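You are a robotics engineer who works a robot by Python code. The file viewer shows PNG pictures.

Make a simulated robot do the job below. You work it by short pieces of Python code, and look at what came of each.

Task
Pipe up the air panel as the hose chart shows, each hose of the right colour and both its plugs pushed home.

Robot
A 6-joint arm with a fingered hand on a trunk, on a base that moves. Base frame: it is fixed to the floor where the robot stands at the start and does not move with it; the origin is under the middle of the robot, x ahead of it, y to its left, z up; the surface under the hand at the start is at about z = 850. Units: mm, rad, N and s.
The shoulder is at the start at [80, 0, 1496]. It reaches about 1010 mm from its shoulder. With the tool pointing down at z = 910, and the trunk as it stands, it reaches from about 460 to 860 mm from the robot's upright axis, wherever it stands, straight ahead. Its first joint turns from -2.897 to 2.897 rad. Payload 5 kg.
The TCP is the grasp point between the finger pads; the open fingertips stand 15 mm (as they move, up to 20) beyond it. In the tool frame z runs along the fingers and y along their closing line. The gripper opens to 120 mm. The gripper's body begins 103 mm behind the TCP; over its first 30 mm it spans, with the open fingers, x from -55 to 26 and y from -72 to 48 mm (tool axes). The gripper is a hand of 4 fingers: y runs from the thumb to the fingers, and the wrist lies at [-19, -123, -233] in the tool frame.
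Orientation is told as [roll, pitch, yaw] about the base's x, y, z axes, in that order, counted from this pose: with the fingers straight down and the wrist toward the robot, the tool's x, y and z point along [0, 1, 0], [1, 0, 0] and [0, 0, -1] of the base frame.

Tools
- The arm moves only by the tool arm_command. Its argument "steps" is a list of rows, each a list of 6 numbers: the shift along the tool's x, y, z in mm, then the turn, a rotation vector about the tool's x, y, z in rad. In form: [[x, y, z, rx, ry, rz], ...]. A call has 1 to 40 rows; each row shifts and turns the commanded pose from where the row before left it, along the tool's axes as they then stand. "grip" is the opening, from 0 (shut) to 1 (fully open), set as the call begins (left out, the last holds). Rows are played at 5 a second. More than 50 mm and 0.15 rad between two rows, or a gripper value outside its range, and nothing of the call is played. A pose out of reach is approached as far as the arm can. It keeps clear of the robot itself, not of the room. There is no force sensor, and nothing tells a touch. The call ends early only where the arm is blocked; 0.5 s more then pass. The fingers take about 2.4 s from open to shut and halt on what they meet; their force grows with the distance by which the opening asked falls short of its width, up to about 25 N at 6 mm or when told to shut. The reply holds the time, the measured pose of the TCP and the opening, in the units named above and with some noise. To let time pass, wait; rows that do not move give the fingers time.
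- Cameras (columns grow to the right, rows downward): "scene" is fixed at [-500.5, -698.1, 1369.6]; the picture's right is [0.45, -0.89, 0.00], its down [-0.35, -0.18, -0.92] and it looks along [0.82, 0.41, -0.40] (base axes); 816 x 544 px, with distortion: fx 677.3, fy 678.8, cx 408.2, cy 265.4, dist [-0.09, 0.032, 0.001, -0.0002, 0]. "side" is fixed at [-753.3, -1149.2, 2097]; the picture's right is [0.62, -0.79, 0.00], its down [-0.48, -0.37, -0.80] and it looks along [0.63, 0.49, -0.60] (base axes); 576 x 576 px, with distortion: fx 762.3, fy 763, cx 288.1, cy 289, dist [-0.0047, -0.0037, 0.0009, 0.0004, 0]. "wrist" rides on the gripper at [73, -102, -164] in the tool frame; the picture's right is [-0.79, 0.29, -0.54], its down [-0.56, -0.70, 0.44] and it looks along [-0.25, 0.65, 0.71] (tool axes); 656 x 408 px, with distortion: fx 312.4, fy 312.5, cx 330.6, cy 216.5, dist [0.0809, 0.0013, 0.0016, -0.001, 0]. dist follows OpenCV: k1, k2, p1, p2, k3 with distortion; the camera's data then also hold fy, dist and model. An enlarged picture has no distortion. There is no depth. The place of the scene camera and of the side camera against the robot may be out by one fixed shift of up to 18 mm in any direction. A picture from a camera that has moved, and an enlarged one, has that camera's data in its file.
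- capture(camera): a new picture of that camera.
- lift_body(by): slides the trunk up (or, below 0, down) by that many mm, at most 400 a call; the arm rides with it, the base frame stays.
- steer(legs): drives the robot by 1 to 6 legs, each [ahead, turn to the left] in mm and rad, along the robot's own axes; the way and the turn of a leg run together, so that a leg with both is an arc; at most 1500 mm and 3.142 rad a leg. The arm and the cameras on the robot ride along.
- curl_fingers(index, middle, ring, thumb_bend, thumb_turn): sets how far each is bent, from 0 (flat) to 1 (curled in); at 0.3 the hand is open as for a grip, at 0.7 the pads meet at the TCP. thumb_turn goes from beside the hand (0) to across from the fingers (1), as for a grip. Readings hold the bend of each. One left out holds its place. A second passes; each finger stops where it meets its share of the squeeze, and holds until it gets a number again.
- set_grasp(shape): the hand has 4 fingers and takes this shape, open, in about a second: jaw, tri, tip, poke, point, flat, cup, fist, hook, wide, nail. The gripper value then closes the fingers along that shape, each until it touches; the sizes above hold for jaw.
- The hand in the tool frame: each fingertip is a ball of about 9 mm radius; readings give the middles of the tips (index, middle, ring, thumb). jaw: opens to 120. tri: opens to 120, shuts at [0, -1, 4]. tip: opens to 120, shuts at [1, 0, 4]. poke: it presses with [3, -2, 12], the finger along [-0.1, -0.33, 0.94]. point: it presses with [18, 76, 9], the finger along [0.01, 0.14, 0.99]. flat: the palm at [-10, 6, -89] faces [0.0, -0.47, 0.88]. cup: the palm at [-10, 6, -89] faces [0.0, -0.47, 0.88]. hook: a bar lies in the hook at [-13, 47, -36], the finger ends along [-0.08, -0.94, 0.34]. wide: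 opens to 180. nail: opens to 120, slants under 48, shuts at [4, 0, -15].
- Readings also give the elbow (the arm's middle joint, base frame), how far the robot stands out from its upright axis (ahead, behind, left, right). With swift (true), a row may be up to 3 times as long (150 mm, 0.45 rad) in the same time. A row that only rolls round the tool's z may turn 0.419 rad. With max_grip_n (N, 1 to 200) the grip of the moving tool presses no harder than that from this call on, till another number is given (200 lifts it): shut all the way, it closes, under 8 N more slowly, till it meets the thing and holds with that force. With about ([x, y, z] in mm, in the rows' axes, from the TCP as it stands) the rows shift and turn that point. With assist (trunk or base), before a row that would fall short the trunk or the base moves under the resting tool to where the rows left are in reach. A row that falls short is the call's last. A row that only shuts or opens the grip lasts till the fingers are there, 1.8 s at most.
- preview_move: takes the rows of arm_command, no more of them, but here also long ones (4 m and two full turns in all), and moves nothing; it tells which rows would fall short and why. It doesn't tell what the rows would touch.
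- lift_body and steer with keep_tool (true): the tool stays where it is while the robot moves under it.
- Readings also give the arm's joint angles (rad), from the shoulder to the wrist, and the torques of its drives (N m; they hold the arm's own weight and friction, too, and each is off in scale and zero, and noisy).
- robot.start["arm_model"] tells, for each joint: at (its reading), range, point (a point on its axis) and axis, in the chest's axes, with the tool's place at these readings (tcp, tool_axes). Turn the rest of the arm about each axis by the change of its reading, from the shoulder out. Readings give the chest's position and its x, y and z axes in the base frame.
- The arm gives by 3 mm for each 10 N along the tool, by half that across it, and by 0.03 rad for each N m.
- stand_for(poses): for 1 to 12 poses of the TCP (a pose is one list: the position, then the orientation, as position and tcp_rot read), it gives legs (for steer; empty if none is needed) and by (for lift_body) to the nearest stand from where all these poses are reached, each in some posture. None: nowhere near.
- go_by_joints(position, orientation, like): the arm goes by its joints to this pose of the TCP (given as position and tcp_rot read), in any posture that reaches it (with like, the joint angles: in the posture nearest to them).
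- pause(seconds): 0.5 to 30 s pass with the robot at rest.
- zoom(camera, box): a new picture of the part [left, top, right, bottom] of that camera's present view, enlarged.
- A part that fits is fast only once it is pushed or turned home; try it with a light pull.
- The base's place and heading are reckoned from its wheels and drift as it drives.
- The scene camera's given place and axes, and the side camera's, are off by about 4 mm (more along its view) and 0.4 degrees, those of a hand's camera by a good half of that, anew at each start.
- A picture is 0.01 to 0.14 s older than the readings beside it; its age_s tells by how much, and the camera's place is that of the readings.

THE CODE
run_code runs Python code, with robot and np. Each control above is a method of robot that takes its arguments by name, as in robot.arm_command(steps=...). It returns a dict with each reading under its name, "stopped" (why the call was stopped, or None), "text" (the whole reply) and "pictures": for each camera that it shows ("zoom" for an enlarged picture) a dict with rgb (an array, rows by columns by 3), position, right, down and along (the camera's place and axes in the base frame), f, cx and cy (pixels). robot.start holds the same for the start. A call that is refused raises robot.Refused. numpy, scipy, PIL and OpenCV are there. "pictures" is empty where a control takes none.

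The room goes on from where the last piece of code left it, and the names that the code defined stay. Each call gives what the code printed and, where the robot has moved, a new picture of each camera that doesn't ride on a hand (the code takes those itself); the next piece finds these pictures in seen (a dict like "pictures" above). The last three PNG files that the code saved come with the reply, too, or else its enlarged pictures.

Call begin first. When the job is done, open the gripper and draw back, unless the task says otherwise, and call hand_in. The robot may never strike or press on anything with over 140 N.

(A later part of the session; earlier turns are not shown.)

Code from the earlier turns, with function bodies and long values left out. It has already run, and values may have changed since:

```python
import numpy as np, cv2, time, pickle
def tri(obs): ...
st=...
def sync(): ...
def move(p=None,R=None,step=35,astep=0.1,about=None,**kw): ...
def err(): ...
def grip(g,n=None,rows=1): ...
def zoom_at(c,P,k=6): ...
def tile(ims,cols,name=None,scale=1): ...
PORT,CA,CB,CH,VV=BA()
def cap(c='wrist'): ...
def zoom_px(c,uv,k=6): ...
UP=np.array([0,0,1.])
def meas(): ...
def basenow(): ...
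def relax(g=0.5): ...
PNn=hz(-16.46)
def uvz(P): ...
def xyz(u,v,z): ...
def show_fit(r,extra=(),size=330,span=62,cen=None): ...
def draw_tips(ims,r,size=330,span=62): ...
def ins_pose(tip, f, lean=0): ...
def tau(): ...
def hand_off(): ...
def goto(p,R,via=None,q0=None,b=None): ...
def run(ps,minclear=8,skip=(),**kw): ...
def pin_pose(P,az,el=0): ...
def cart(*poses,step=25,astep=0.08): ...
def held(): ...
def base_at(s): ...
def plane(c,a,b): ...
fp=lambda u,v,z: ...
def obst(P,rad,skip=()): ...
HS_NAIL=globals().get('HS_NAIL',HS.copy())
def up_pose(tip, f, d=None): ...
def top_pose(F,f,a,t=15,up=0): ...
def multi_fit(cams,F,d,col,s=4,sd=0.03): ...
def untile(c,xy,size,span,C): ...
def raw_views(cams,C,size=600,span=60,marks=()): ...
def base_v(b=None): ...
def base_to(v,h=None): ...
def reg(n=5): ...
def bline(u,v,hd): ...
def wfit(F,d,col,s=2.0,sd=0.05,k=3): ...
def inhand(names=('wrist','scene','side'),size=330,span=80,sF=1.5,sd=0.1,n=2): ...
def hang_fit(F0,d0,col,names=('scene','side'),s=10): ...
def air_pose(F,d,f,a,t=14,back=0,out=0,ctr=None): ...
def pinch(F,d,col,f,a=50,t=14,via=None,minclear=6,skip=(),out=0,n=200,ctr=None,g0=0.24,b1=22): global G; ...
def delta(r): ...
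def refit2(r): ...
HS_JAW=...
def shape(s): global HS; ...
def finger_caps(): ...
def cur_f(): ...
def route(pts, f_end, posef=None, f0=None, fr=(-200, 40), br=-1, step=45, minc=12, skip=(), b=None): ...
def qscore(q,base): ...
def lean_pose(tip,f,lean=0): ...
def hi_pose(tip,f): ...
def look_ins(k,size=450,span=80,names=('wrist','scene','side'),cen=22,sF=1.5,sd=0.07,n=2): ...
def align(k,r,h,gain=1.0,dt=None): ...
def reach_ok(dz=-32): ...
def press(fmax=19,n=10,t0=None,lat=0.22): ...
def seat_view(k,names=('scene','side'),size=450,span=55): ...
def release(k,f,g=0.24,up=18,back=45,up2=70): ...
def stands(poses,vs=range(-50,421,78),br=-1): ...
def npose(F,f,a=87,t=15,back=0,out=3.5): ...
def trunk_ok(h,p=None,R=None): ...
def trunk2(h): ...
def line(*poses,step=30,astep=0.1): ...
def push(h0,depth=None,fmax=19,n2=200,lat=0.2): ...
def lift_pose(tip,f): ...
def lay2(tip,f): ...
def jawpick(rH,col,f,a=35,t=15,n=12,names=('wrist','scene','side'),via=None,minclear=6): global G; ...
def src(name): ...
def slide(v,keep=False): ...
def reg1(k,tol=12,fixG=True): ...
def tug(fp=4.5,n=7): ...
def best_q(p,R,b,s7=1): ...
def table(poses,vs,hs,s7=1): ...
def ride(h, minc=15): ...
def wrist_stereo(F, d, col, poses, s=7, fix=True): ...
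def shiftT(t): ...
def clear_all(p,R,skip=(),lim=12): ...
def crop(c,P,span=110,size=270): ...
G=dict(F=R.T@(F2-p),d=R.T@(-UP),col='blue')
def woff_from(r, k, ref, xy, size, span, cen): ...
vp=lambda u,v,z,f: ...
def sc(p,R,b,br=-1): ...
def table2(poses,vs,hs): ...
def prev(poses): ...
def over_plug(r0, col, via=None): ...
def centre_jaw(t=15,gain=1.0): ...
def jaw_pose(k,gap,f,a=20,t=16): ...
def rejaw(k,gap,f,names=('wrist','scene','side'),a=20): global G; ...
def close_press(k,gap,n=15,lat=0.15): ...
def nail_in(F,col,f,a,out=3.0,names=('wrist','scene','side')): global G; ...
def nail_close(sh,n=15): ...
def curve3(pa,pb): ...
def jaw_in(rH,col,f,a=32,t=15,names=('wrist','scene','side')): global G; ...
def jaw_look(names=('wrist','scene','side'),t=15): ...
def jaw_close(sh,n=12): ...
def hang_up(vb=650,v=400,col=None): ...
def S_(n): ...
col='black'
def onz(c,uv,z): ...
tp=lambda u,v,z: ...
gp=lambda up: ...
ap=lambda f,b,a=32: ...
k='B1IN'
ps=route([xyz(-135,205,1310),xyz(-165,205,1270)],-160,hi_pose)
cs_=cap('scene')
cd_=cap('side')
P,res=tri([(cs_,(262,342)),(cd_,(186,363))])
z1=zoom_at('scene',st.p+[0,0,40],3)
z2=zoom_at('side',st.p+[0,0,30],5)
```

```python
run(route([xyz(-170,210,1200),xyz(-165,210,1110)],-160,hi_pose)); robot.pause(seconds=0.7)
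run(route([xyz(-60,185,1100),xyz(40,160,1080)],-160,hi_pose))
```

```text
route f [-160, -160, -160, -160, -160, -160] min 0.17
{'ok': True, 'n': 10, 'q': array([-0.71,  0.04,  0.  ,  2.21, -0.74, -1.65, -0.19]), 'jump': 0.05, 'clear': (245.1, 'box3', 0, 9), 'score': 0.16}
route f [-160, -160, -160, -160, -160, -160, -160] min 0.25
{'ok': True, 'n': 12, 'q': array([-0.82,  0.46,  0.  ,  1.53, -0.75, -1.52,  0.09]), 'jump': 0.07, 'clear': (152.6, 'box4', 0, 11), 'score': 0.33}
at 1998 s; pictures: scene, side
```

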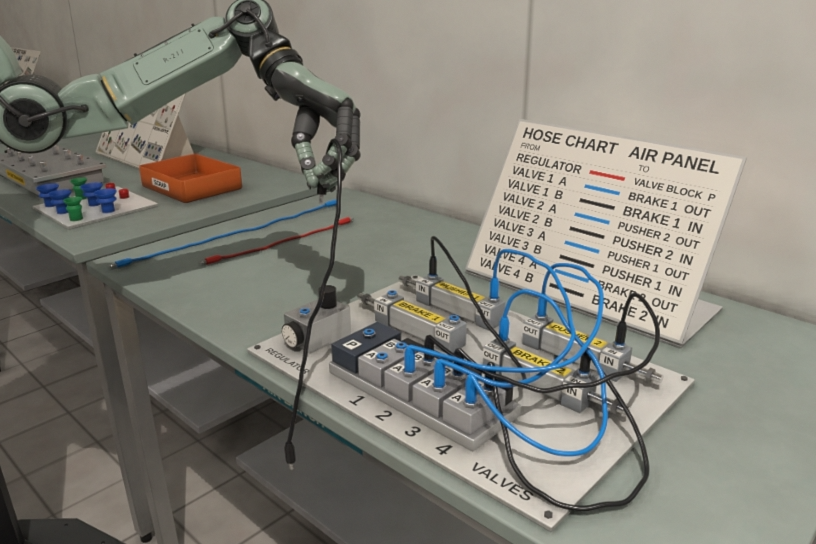

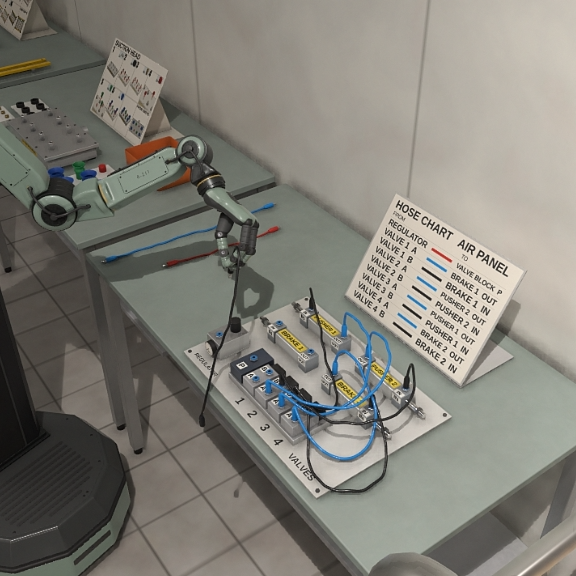

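```python
slide(540,keep=True); sync()
run(route([xyz(110,145,1030),xyz(150,140,990)],-160,hi_pose)); relax(0.6)
t=reg1(k,tol=30,fixG=False); reg(5)
r,ims=look_ins(k,span=150,cen=50); tile(ims,3,'a.png')
```

```text
[-41.0, 301.3, -1.68] None 
route f [-160, -160, -160, -160, -160] min 0.25
{'ok': True, 'n': 8, 'q': array([-1.01,  0.47,  0.  ,  1.28, -0.74, -1.44,  0.45]), 'jump': 0.08, 'clear': (96.7, 'B1IN', 0, 7), 'score': 0.29}
reg1 shift [8.35 5.79 0.  ]
reg [ 383.73 -223.75 1021.5 ] [-1.3   1.88 18.4  -0.14  0.   -0.27] 0.24
T [23.82  8.98  0.  ] 99.4
woff [-0.08  0.04  0.  ] True tip-port [-5.73  9.08 80.72] d [-0.15  0.03 -0.99] [(52, 60), (59, 92), (47, 64)] G [ 4.35  0.49 20.34] a 20.8 yaw -4.7 w 2.0
at 2004 s; pictures: scene, side, a.png
```

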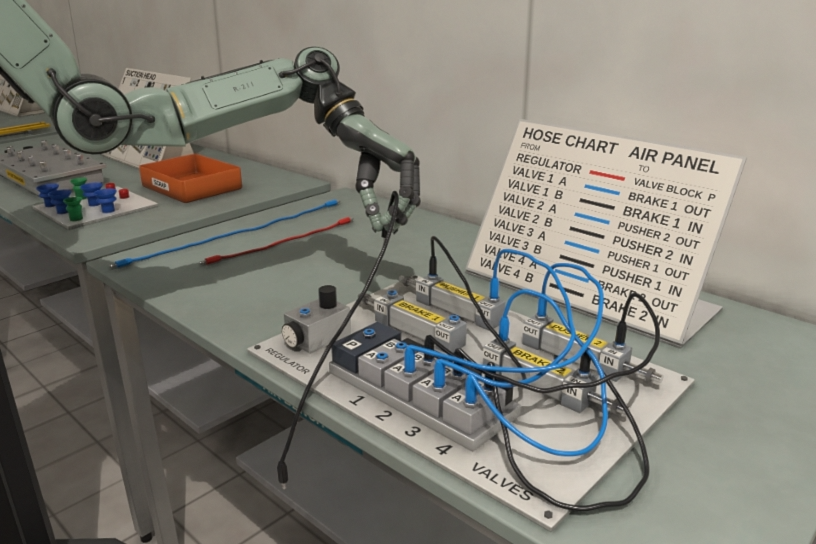

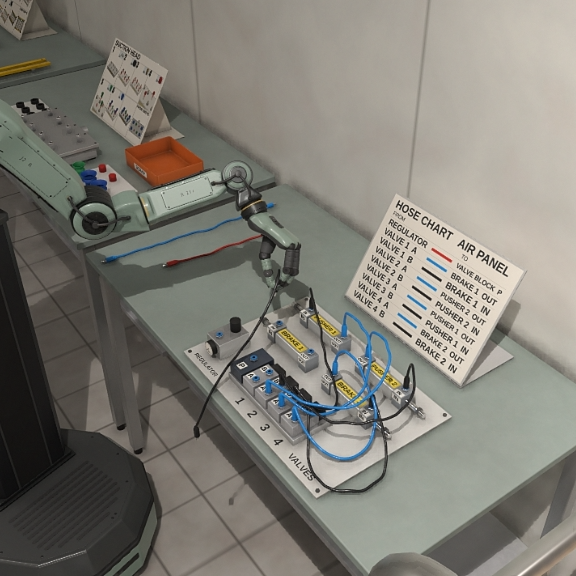

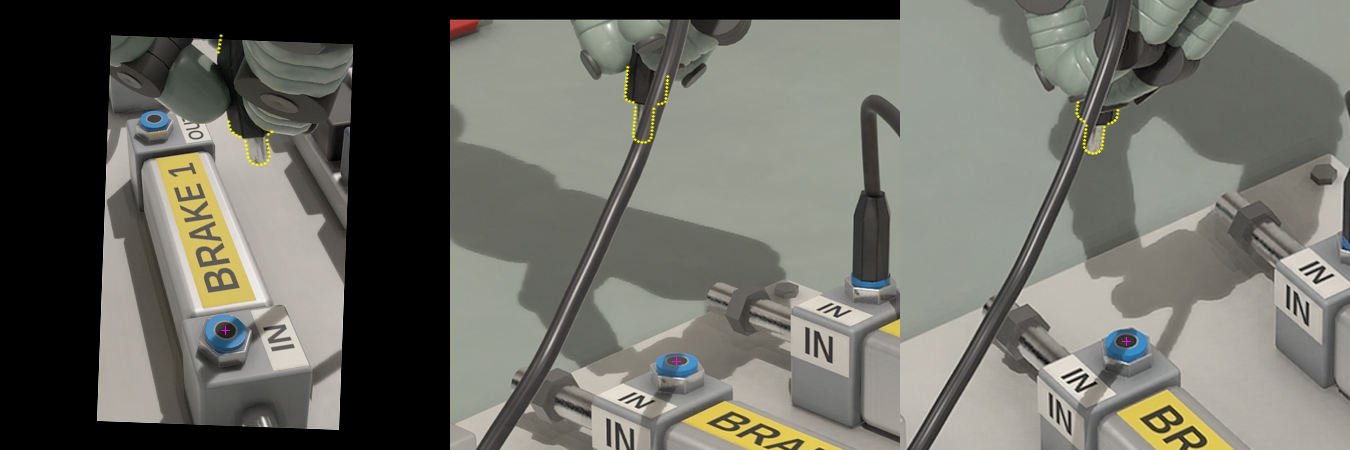

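```python
align(k,r,35); relax(0.5); r,ims=look_ins(k,span=100,cen=28); align(k,r,14); relax(0.5); r,ims2=look_ins(k,span=70,cen=16); tile(ims+ims2,3,'a.png')
```

```text
woff [ 0.14  0.38 -0.36] True tip-port [-0.71  0.11 35.41] d [-0.02 -0.01 -1.  ] [(56, 57), (81, 83), (45, 51)] G [ 4.31  0.64 19.82] a 20.2 yaw -4.8 w 2.0
woff [ 0.66 -0.18 -0.15] True tip-port [ 0.18 -0.81 14.04] d [ 0.01 -0.01 -1.  ] [(58, 58), (74, 77), (44, 50)] G [ 2.93  0.95 19.73] a 20.1 yaw -4.4 w 2.0
at 2008 s; pictures: scene, side, a.png
```

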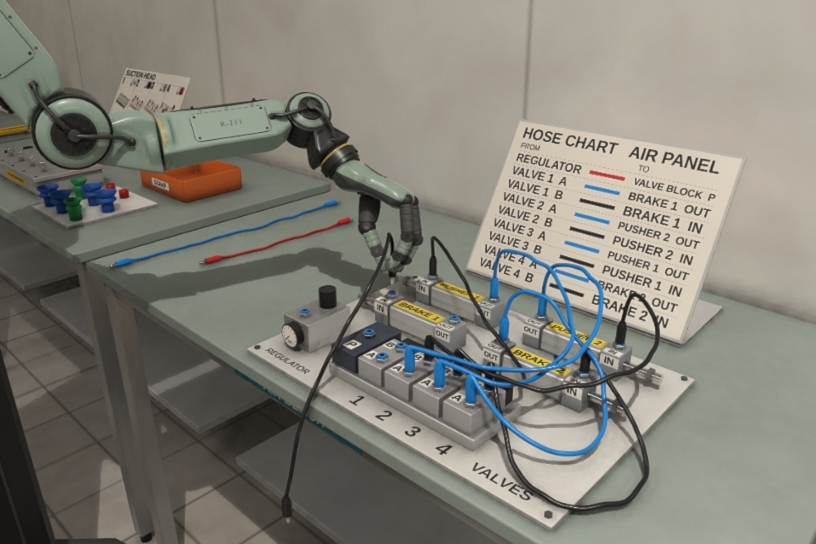

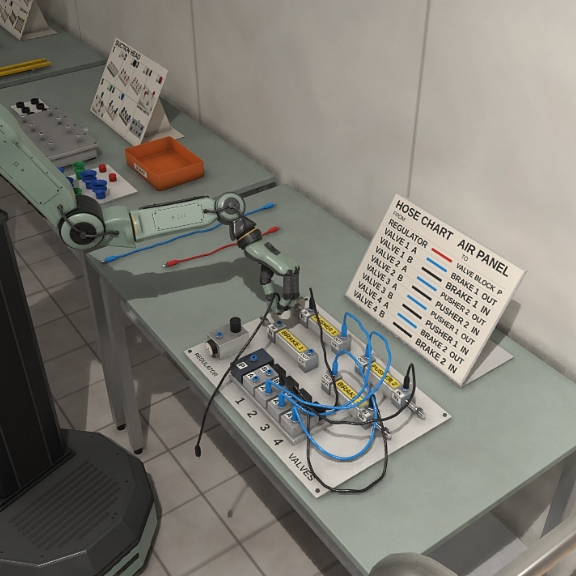

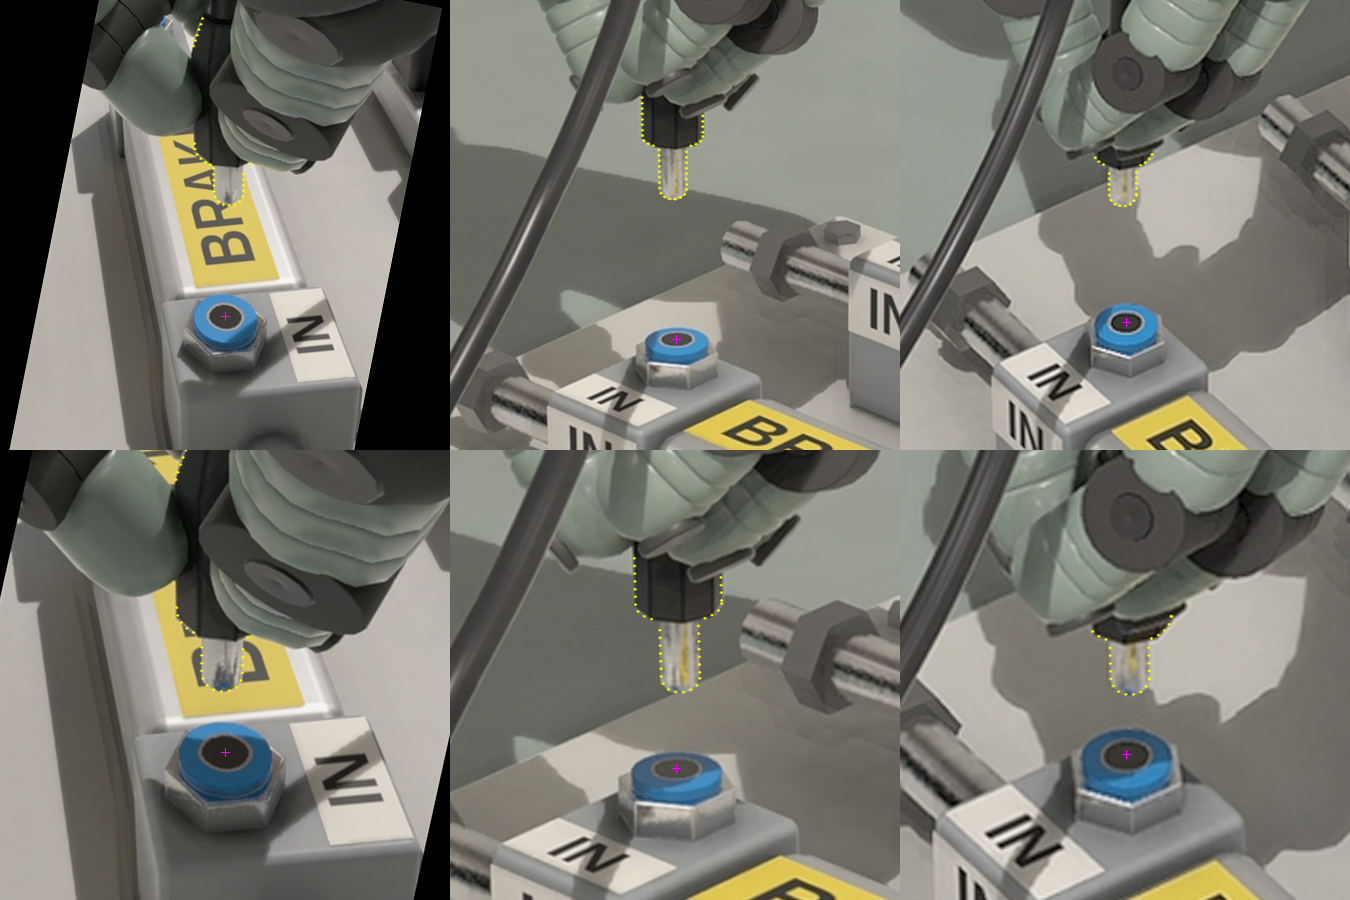

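```python
align(k,r,4.5); relax(0.5); r,ims=look_ins(k,span=50,cen=10); e=r['tip']-PORT[k]
print(sc(st.p+[0,0,-28],st.R,basenow()))
if np.linalg.norm(e[:2])<1.6:
    move(st.p-0.8*np.r_[e[:2],0]); ok=push(e[2],n2=15,lat=0.15); print(ok,err()); ims+=seat_view(k,names=('wrist','scene','side'))
tile(ims,3,'a.png')
```

```text
woff [ 0.58 -0.72  0.38] True tip-port [0.5  0.31 4.99] d [ 0.03  0.03 -1.  ] [(64, 64), (64, 78), (36, 44)] G [ 3.59  0.07 20.29] a 21.9 yaw -5.4 w 2.0
0.67
-1.0:-1(0,-1) 1.7:-0(0,0) 3.2:0(1,0) 4.3:2(1,1) 4.6:2(1,-0) 6.9:3(1,1) 7.1:6(1,2) 8.9:7(1,1) 9.9:10(1,2) 10.8:11(0,2) 11.7:13(-0,2) 15.6:10(1,2) 15.9:12(1,3) 16.1:14(-1,2) 15.9:16(0,3) w 1.9
True [  0.06  -1.55   8.61 -13.74  -7.39  -0.39]
at 2019 s; pictures: scene, side, a.png
```

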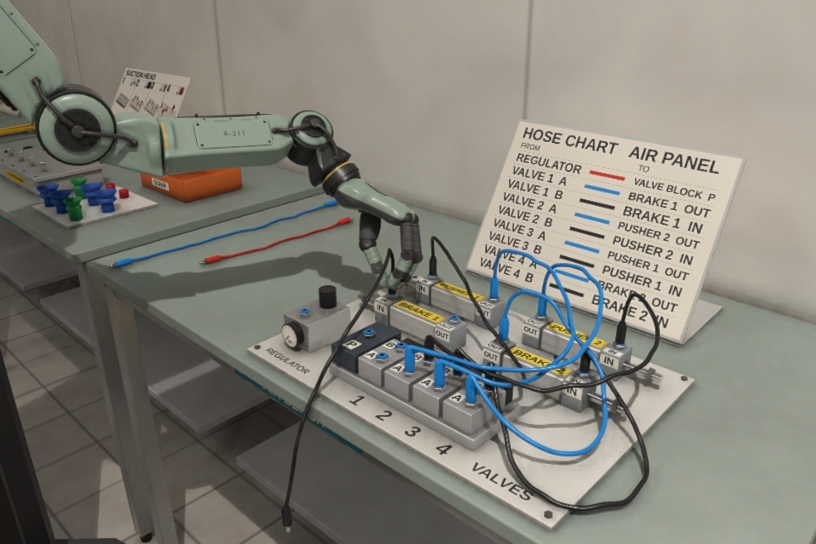

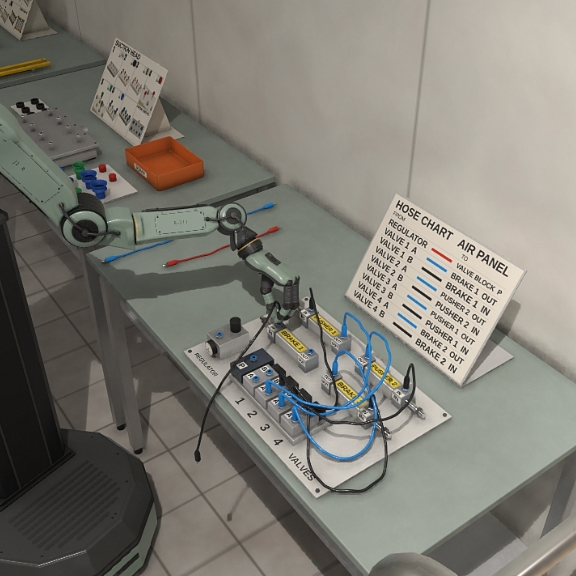

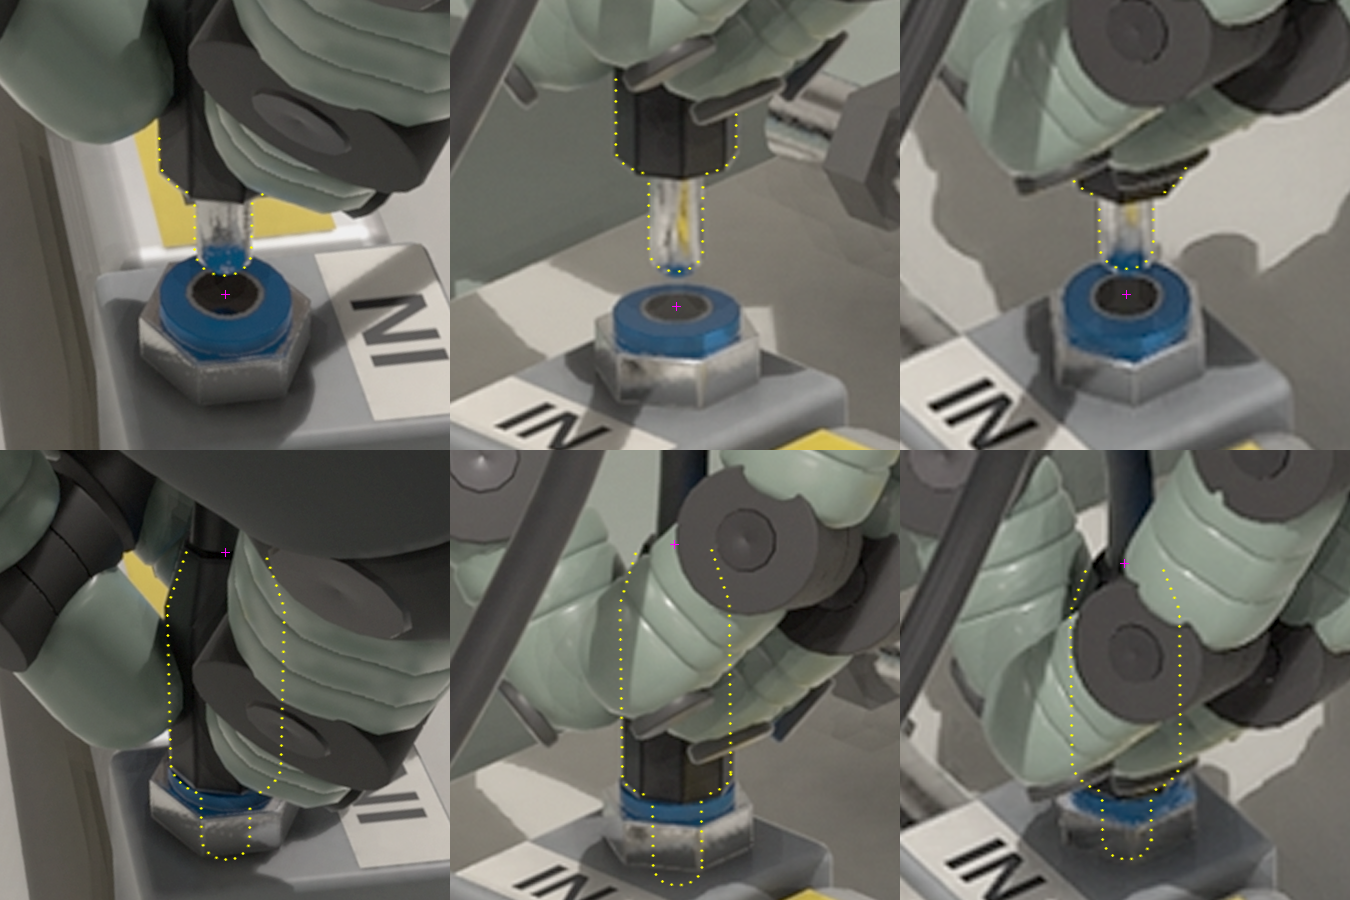

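```python
tug(); release(k,-160,back=32,up2=80); ims=seat_view(k); tile(ims,2,'a.png'); print(uvz(st.p))
```

```text
tug 0.5:3.8 0.6:3.9 0.8:1.2 0.9:-0.1 0.7:-3.1 0.7:-5.3
[ 191.71  163.28 1049.55]
at 2028 s; pictures: scene, side, a.png
```

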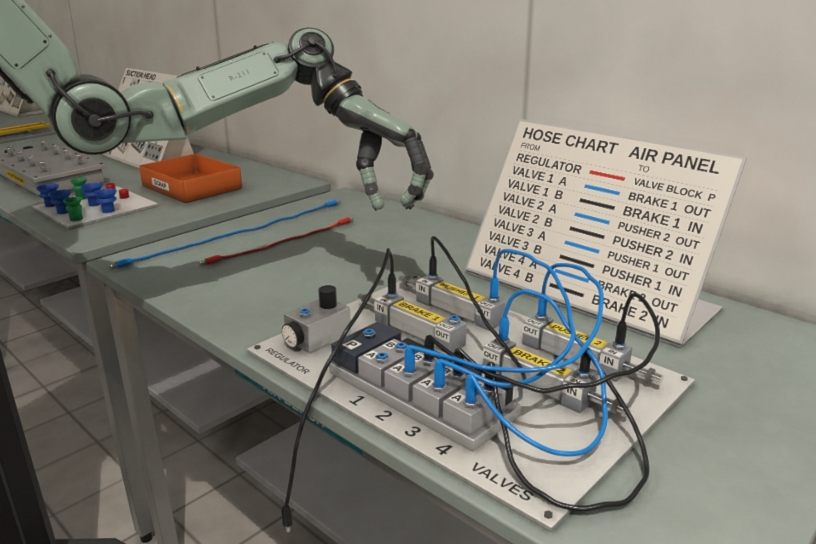

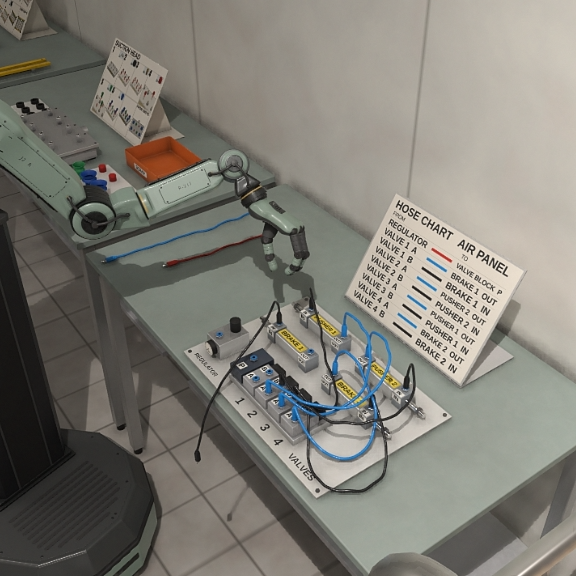

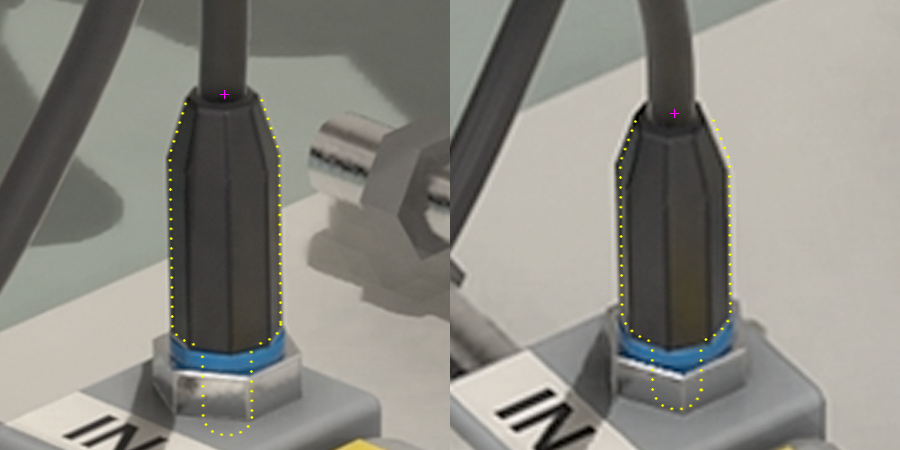

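```python
cs_=cap('scene'); cd_=cap('side')
P,res=tri([(cs_,(286.5,515)),(cd_,(197,455.5))]); print(uvz(P),res)
rH=hang_fit(P-[0,0,15],-UP,col,s=4); F=rH['F'].copy(); tile(show_fit(rH,size=400,span=120),2,'a.png')
k='1B'; G0=G; G=dict(F=np.array([19.2,-2.5,-11.3]),d=np.array([np.sin(np.radians(82)),0,np.cos(np.radians(82))]),col=col); HS=HS_NAIL
for f_ in (-50,-60):
    print(f_,clear_all(*npose(F,f_,84,15,0),lim=30)); table2([npose(F,f_,84,15,70),npose(F,f_,84,15,0)],[620,680,740],[920,970,1020])
for f in (-100,-90,-80,-70,-60,-50):
    p,R=ins_pose(PORT[k]+[0,0,-14],f); print(f,clear_all(p,R,skip=(k,)),[sc(p,R,base_to(v,h)[0]) for v,h in ((620,1200),(680,1150),(680,1200),(680,1250),(740,1200))])
for pt_ in ((0,220,1080),(120,280,1060),(120,150,1030),(60,40,1000)):
    print(pt_,[[sc(*ins_pose(xyz(*pt_),f),base_to(680,h)[0]) for h in (1300,1400)] for f in (-40,-55,-70)])
HS=HS_JAW
```

```text
[-140.11   51.27  699.4 ] [0.02 0.02]
[  71.74 -230.6   680.38] [-137.79   54.35  680.38] [-0. -0. -1.] [(141, 147), (116, 123)]
-50 [('table', 2, 27.6)]
         920    970   1020
620     0.23   0.23   0.23
680     0.27   0.27   0.24
740     0.30   0.26   0.13
-60 [('table', 2, 21.9), ('box5', 2, 29.9)]
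         920    970   1020
620     0.35   0.39   0.37
680     0.42   0.43   0.31
740     0.45   0.36   0.23
-100 [('1A', 3, 6.8)] [0.52, 0.48, 0.46, 0.33, 0.37]
-90 [('1A', 3, 6.8)] [0.58, 0.54, 0.53, 0.42, 0.47]
-80 [('1A', 3, 6.8)] [0.65, 0.59, 0.64, 0.58, 0.61]
-70 [('1A', 3, 8.1)] [0.66, 0.62, 0.57, 0.43, 0.43]
-60 [('P', 4, 10.4), ('1A', 3, 11.1), ('2A', 3, 9.5)] [0.53, 0.54, 0.42, 0.29, 0.26]
-50 [('P', 4, 8.0), ('2A', 3, 5.3)] [0.42, 0.4, 0.29, 0.16, 0.09]
(0, 220, 1080) [[0.43, 0.49], [0.33, 0.47], [0.2, 0.35]]
(120, 280, 1060) [[0.55, 0.5], [0.43, 0.58], [0.35, 0.51]]
(120, 150, 1030) [[0.49, 0.23], [0.54, 0.41], [0.54, 0.54]]
(60, 40, 1000) [[0.23, -0.05], [0.42, 0.15], [0.63, 0.35]]
at 2028 s; pictures: a.png
```

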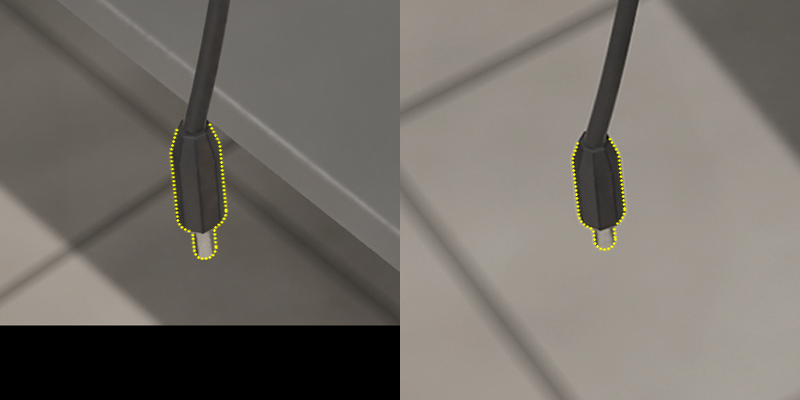

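```python
fN=-60; aN=84; H=970
shape('nail'); grip(0.22); move(st.p+[0,0,40]-60*PNn,step=30)
slide(650); 
try: reg(5)
except Exception as e: print(e)
dz=basenow()[3]-H
run(goto(*npose(F+[0,0,dz]-15*PNn,fN,aN,15,90))); ride(H); relax(0.6)
run(line(npose(F-10*PNn,fN,aN,15,70)),6)
t,ims=wrist_stereo(F,-UP,col,[None,npose(F-40*PNn,fN+4,aN,15,40)]); tile(ims,2,'a.png')
```

```text
[-25.6, 420.6, -1.68] None 
reg [ 359.16  -85.59 1088.3 ] [-0.41 -0.04  3.4   0.99  0.24  0.27] 0.01
T [24.49  8.08  0.  ] 102.8
{'ok': True, 'n': 31, 'q': array([ 0.4 ,  0.17,  0.  ,  2.06,  1.51, -1.63, -2.43]), 'jump': 0.11, 'clear': (125.3, 'box4', 0, 6), 'score': 0.35}
ride clear (101.7, 'table', 2)
{'ok': True, 'n': 1, 'q': array([ 0.34,  0.19,  0.  ,  2.03,  1.48, -1.58, -2.44]), 'jump': 0.05, 'clear': (82.4, 'table', 2, 0), 'score': 0.39}
{'ok': True, 'n': 1, 'q': array([ 0.37,  0.27,  0.  ,  1.89,  1.53, -1.66, -2.49]), 'jump': 0.13, 'clear': (94.8, 'table', 2, 0), 'score': 0.32}
drift [-5.59  3.79  0.33] res [0.64 0.64] [(142, 172), (141, 167)]
at 2052 s; pictures: scene, side, a.png
```

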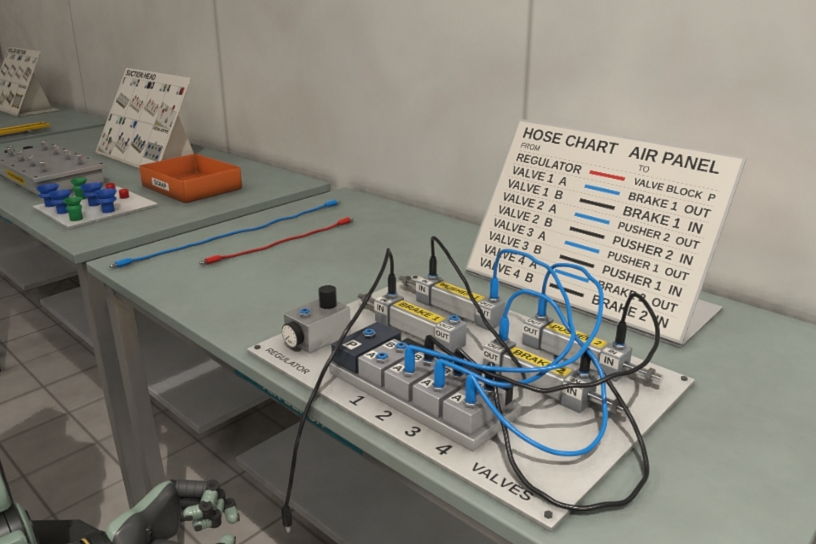

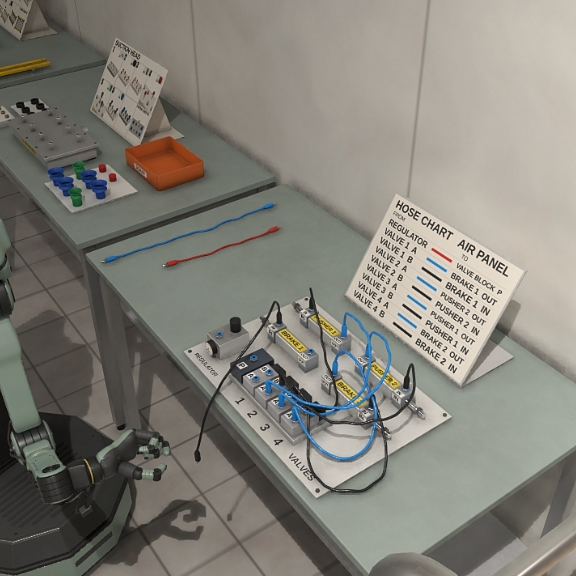

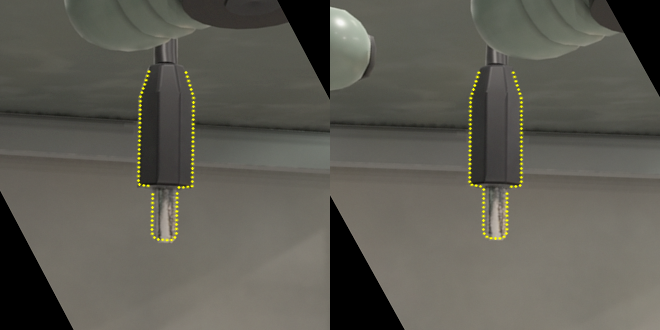

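```python
run(line(npose(F,fN,aN,15,45)),4)
ims=nail_in(F,col,fN,aN); tile(ims,3,'a.png')
```

```text
{'ok': True, 'n': 2, 'q': array([ 0.28,  0.22,  0.  ,  1.97,  1.44, -1.53, -2.45]), 'jump': 0.07, 'clear': (54.3, 'table', 2, 1), 'score': 0.39}
expect [ 16.93  -1.02 -11.45]
G [ 16.99  -1.16 -11.33] a 83.8 yaw 0.6 [(153, 164), (94, 103), (85, 95)] w 27.1
centre [  2.08  -1.32 -12.95] {'t': 13.7, 'out': 2.9, 'a': 83.8, 'yaw': 0.6}
at 2055 s; pictures: scene, side, a.png
```

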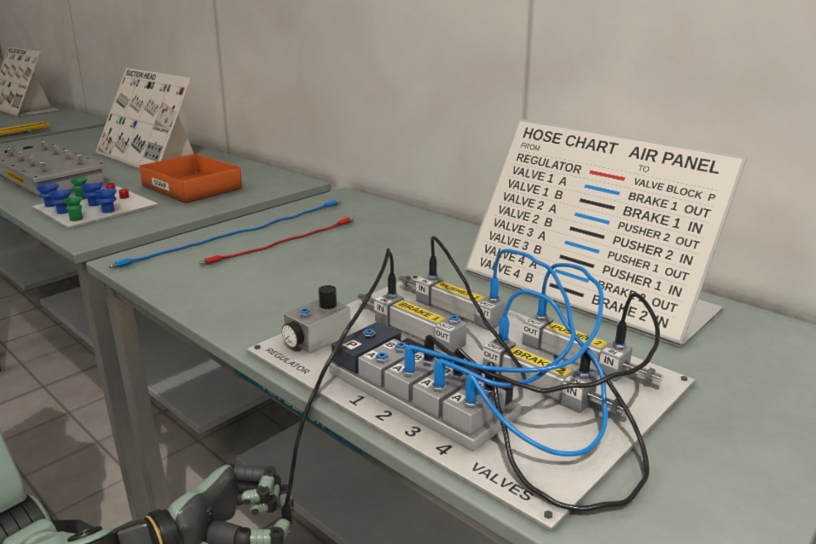

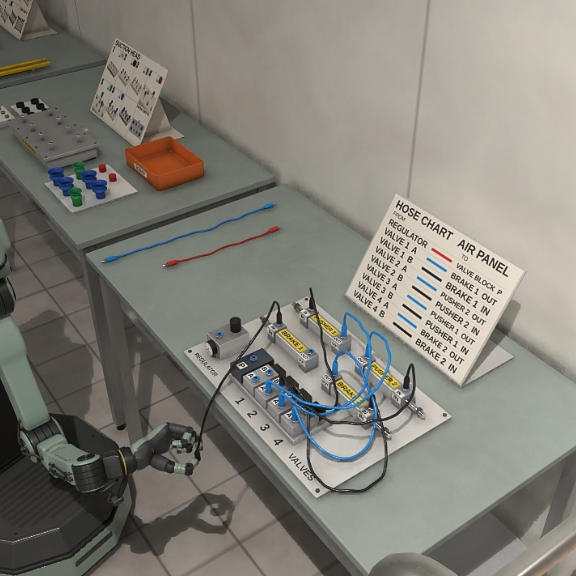

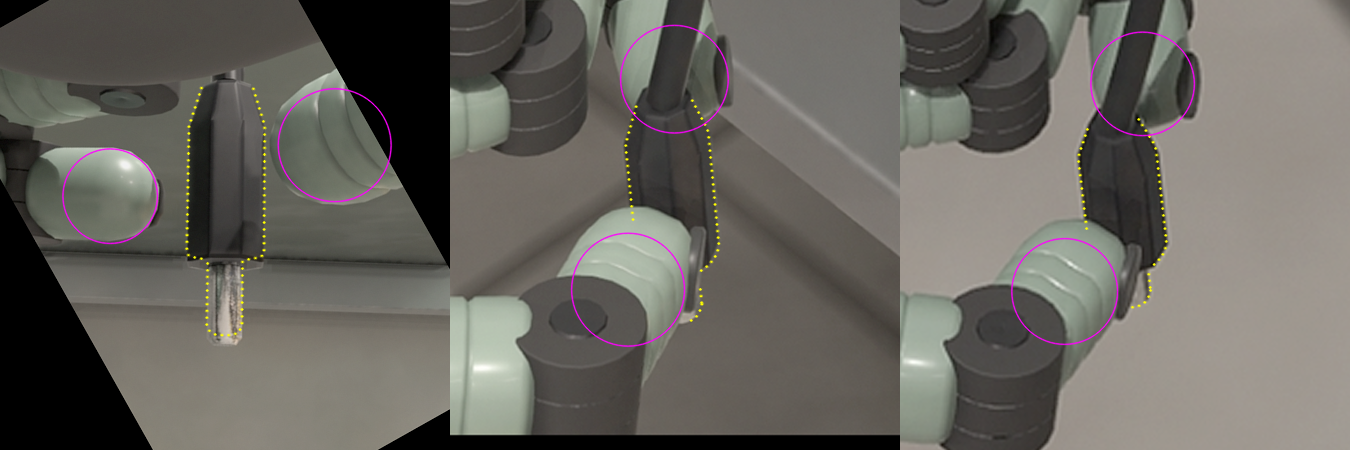

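```python
G['F']=G['F']+[1.8,0,0]
ims=nail_close([0.2,0.2,-0.2]); tile(ims,2,'a.png')
```

```text
7.7
4.5 [[5.2, 10.1, -14.4], [-10.9, -3.3, -69.5], [-33.4, -4.9, -78.1], [3.6, -15.4, -17.7]]
G [ 19.42  -3.91 -10.09] a 85.7 yaw -4.3 [(94, 118)] w 4.5
{'t': 16.0, 'out': 4.4, 'a': 85.7, 'yaw': -4.3}
at 2059 s; pictures: scene, side, a.png
```

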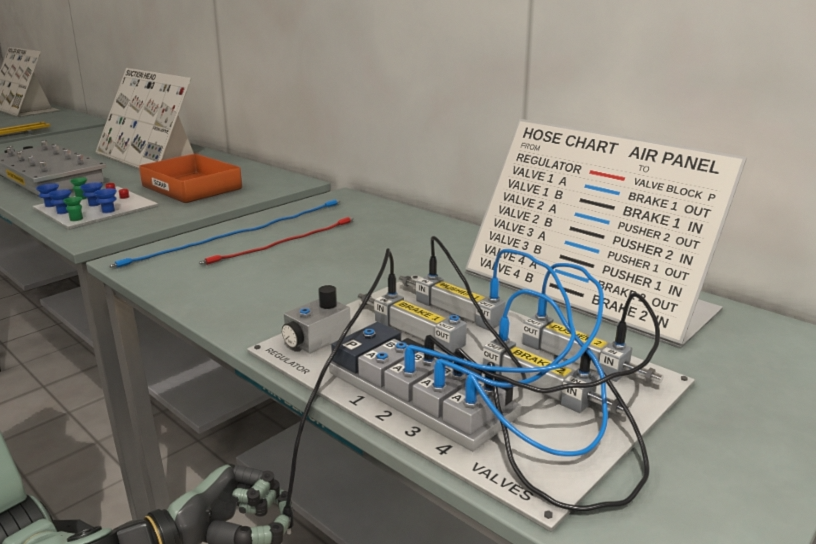

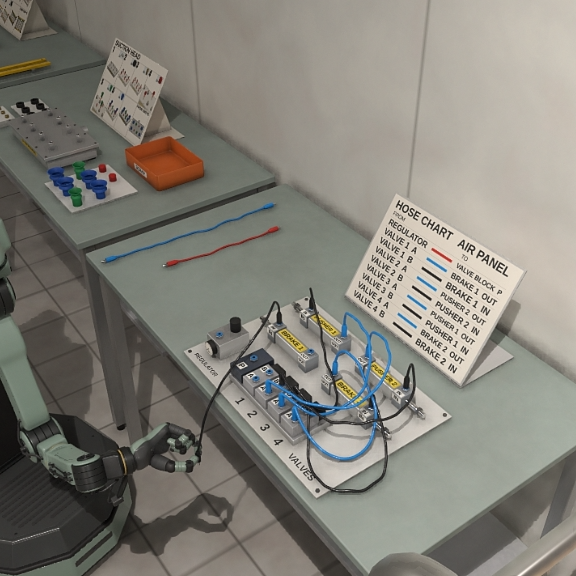

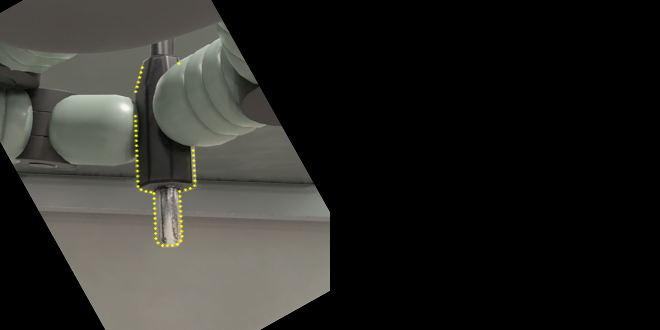

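```python
ims=inhand(('wrist','scene','side'),sd=0.04); print(hand_off(),st.r['fingertips']); ims=draw_tips(show_fit(G['r'],size=500,span=60),G['r'],500,60); tile(ims,3,'a.png')
```

```text
G [17.62 -3.48 -9.49] a 84.3 yaw -2.7 [(97, 119), (85, 105), (78, 93)] w 4.5
{'t': 14.5, 'out': 4.8, 'a': 84.3, 'yaw': -2.7} [[5.2, 10.1, -14.4], [-10.9, -3.3, -69.5], [-33.4, -4.9, -78.1], [3.6, -15.4, -17.7]]
at 2059 s; pictures: a.png
```

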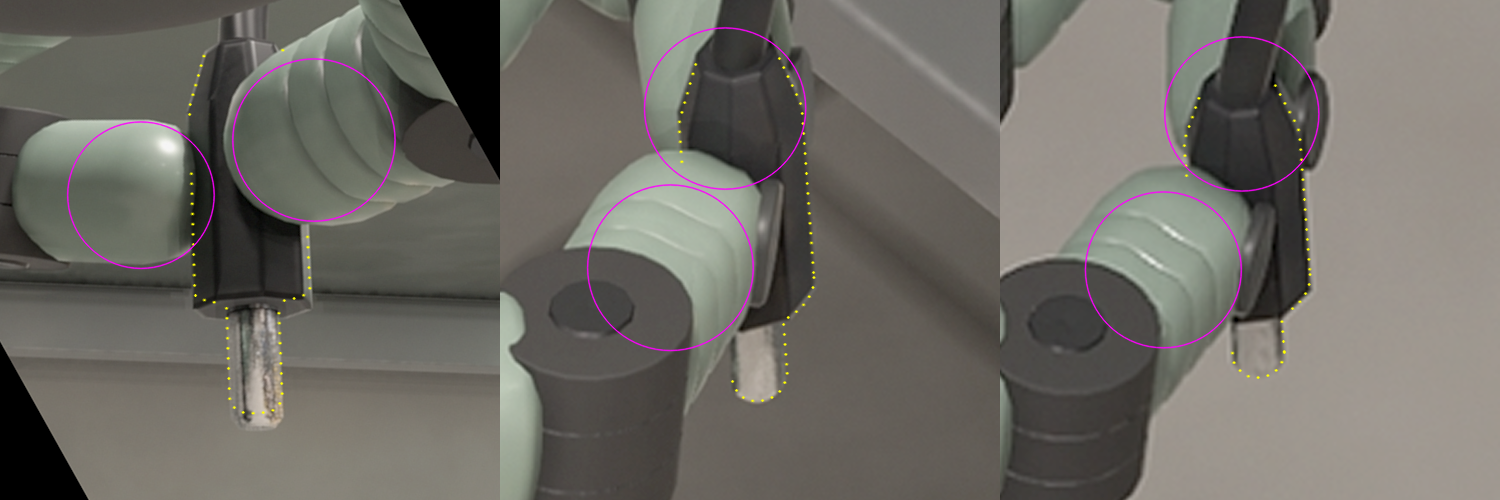

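```python
grip(0.22,n=200,rows=6); robot.pause(seconds=1.0); move(st.p+st.R@[0,0,2.2]); relax(0.5)
p,R=meas(); G=dict(F=R.T@(F-p)+[1.8,0,0],d=R.T@(-UP),col=col)
grip(0,n=5,rows=10); print(st.r['gripper_width']); grip(0,n=15,rows=4)
ims=inhand(('wrist','scene','side'),sd=0.04); print(hand_off(),st.r['fingertips']); ims=draw_tips(show_fit(G['r'],size=500,span=60),G['r'],500,60); tile(ims,3,'a.png')
```

```text
7.9
G [ 19.81  -4.02 -12.24] a 85.6 yaw -7.1 [(110, 126), (72, 104), (80, 92)] w 5.9
{'t': 16.2, 'out': 2.2, 'a': 85.6, 'yaw': -7.1} [[6.1, 10.3, -14.9], [-11.0, -3.4, -69.2], [-33.2, -4.9, -77.0], [2.6, -16.5, -16.3]]
at 2067 s; pictures: scene, side, a.png
```

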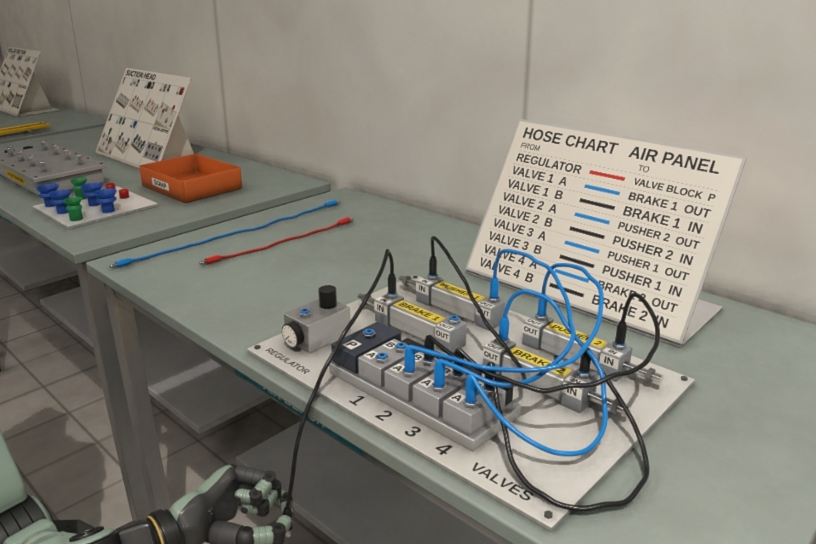

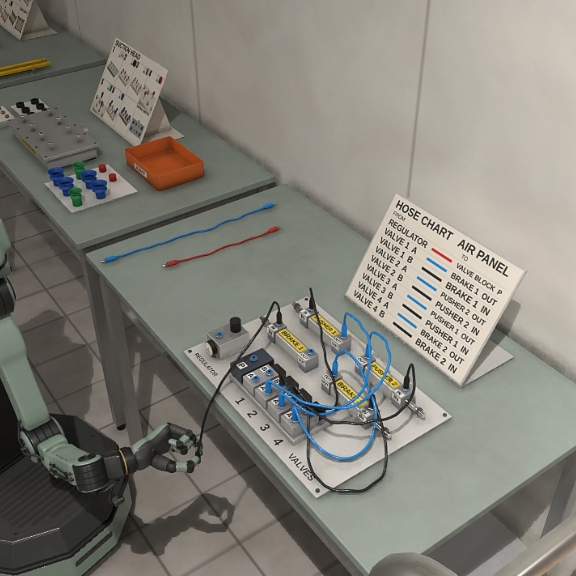

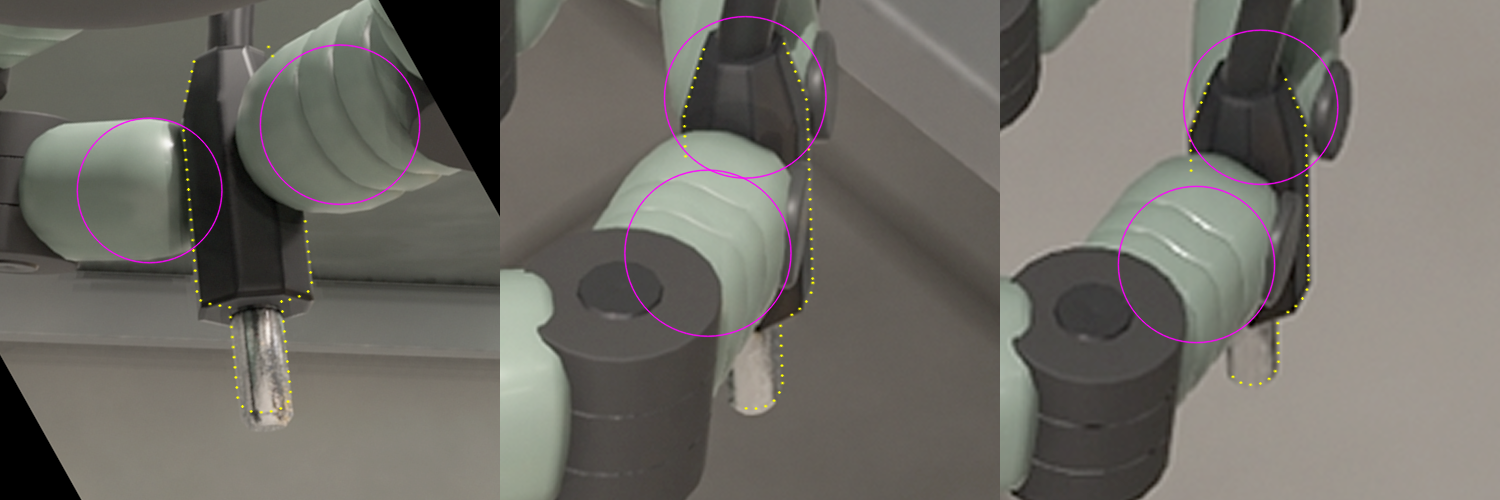

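```python
ride(1355,10); 
run(cart(ins_pose(xyz(-60,170,1100),-50),ins_pose(xyz(30,290,1100),-48),ins_pose(xyz(130,310,1080),-52),step=30,astep=0.09),10)
ims=inhand(names=('wrist',),sF=1.0); print(hand_off())
```

```text
ride clear (20.5, 'table', 2)
{'ok': True, 'n': 16, 'q': array([-0.61,  0.12,  0.  ,  2.12,  0.94, -0.92, -2.11]), 'jump': 0.08, 'clear': (169.7, 'box2', 17, 15), 'score': 0.26}
G [ 21.59  -5.6  -10.36] a 82.9 yaw -7.5 [(111, 128)] w 5.9
{'t': 18.3, 'out': 3.1, 'a': 82.9, 'yaw': -7.5}
at 2077 s; pictures: scene, side, 3927_zoom.png
```

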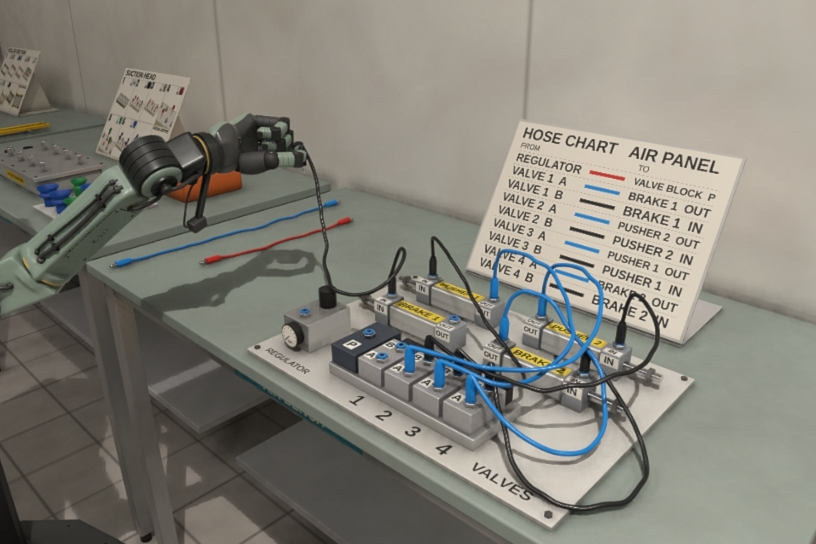

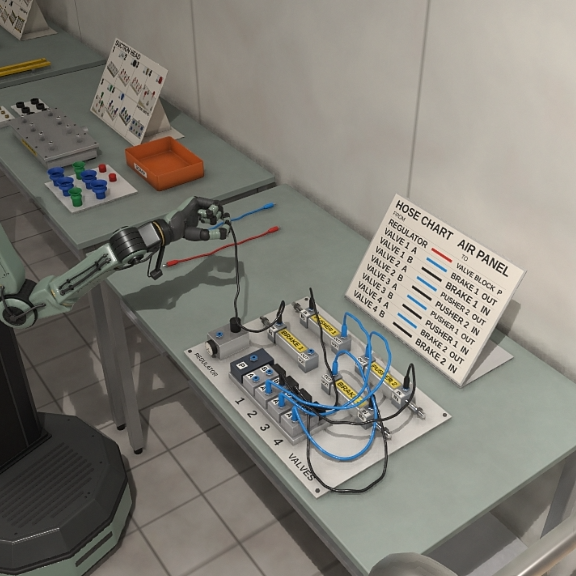

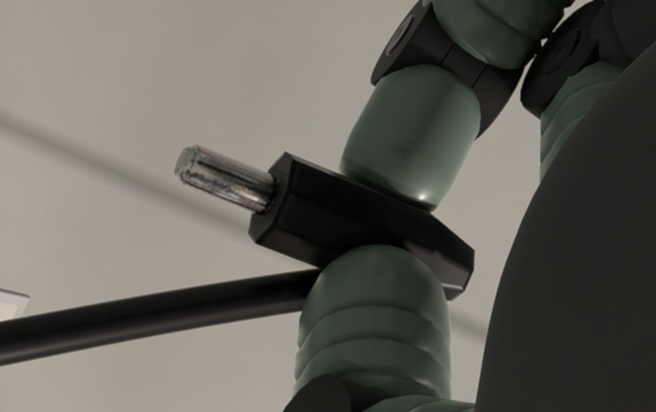

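```python
z1=zoom_px('scene',(360,280),5); z2=zoom_px('side',(255,318),6); tile([z1,z2],2,'a.png')
```

```text
at 2077 s; pictures: a.png
```

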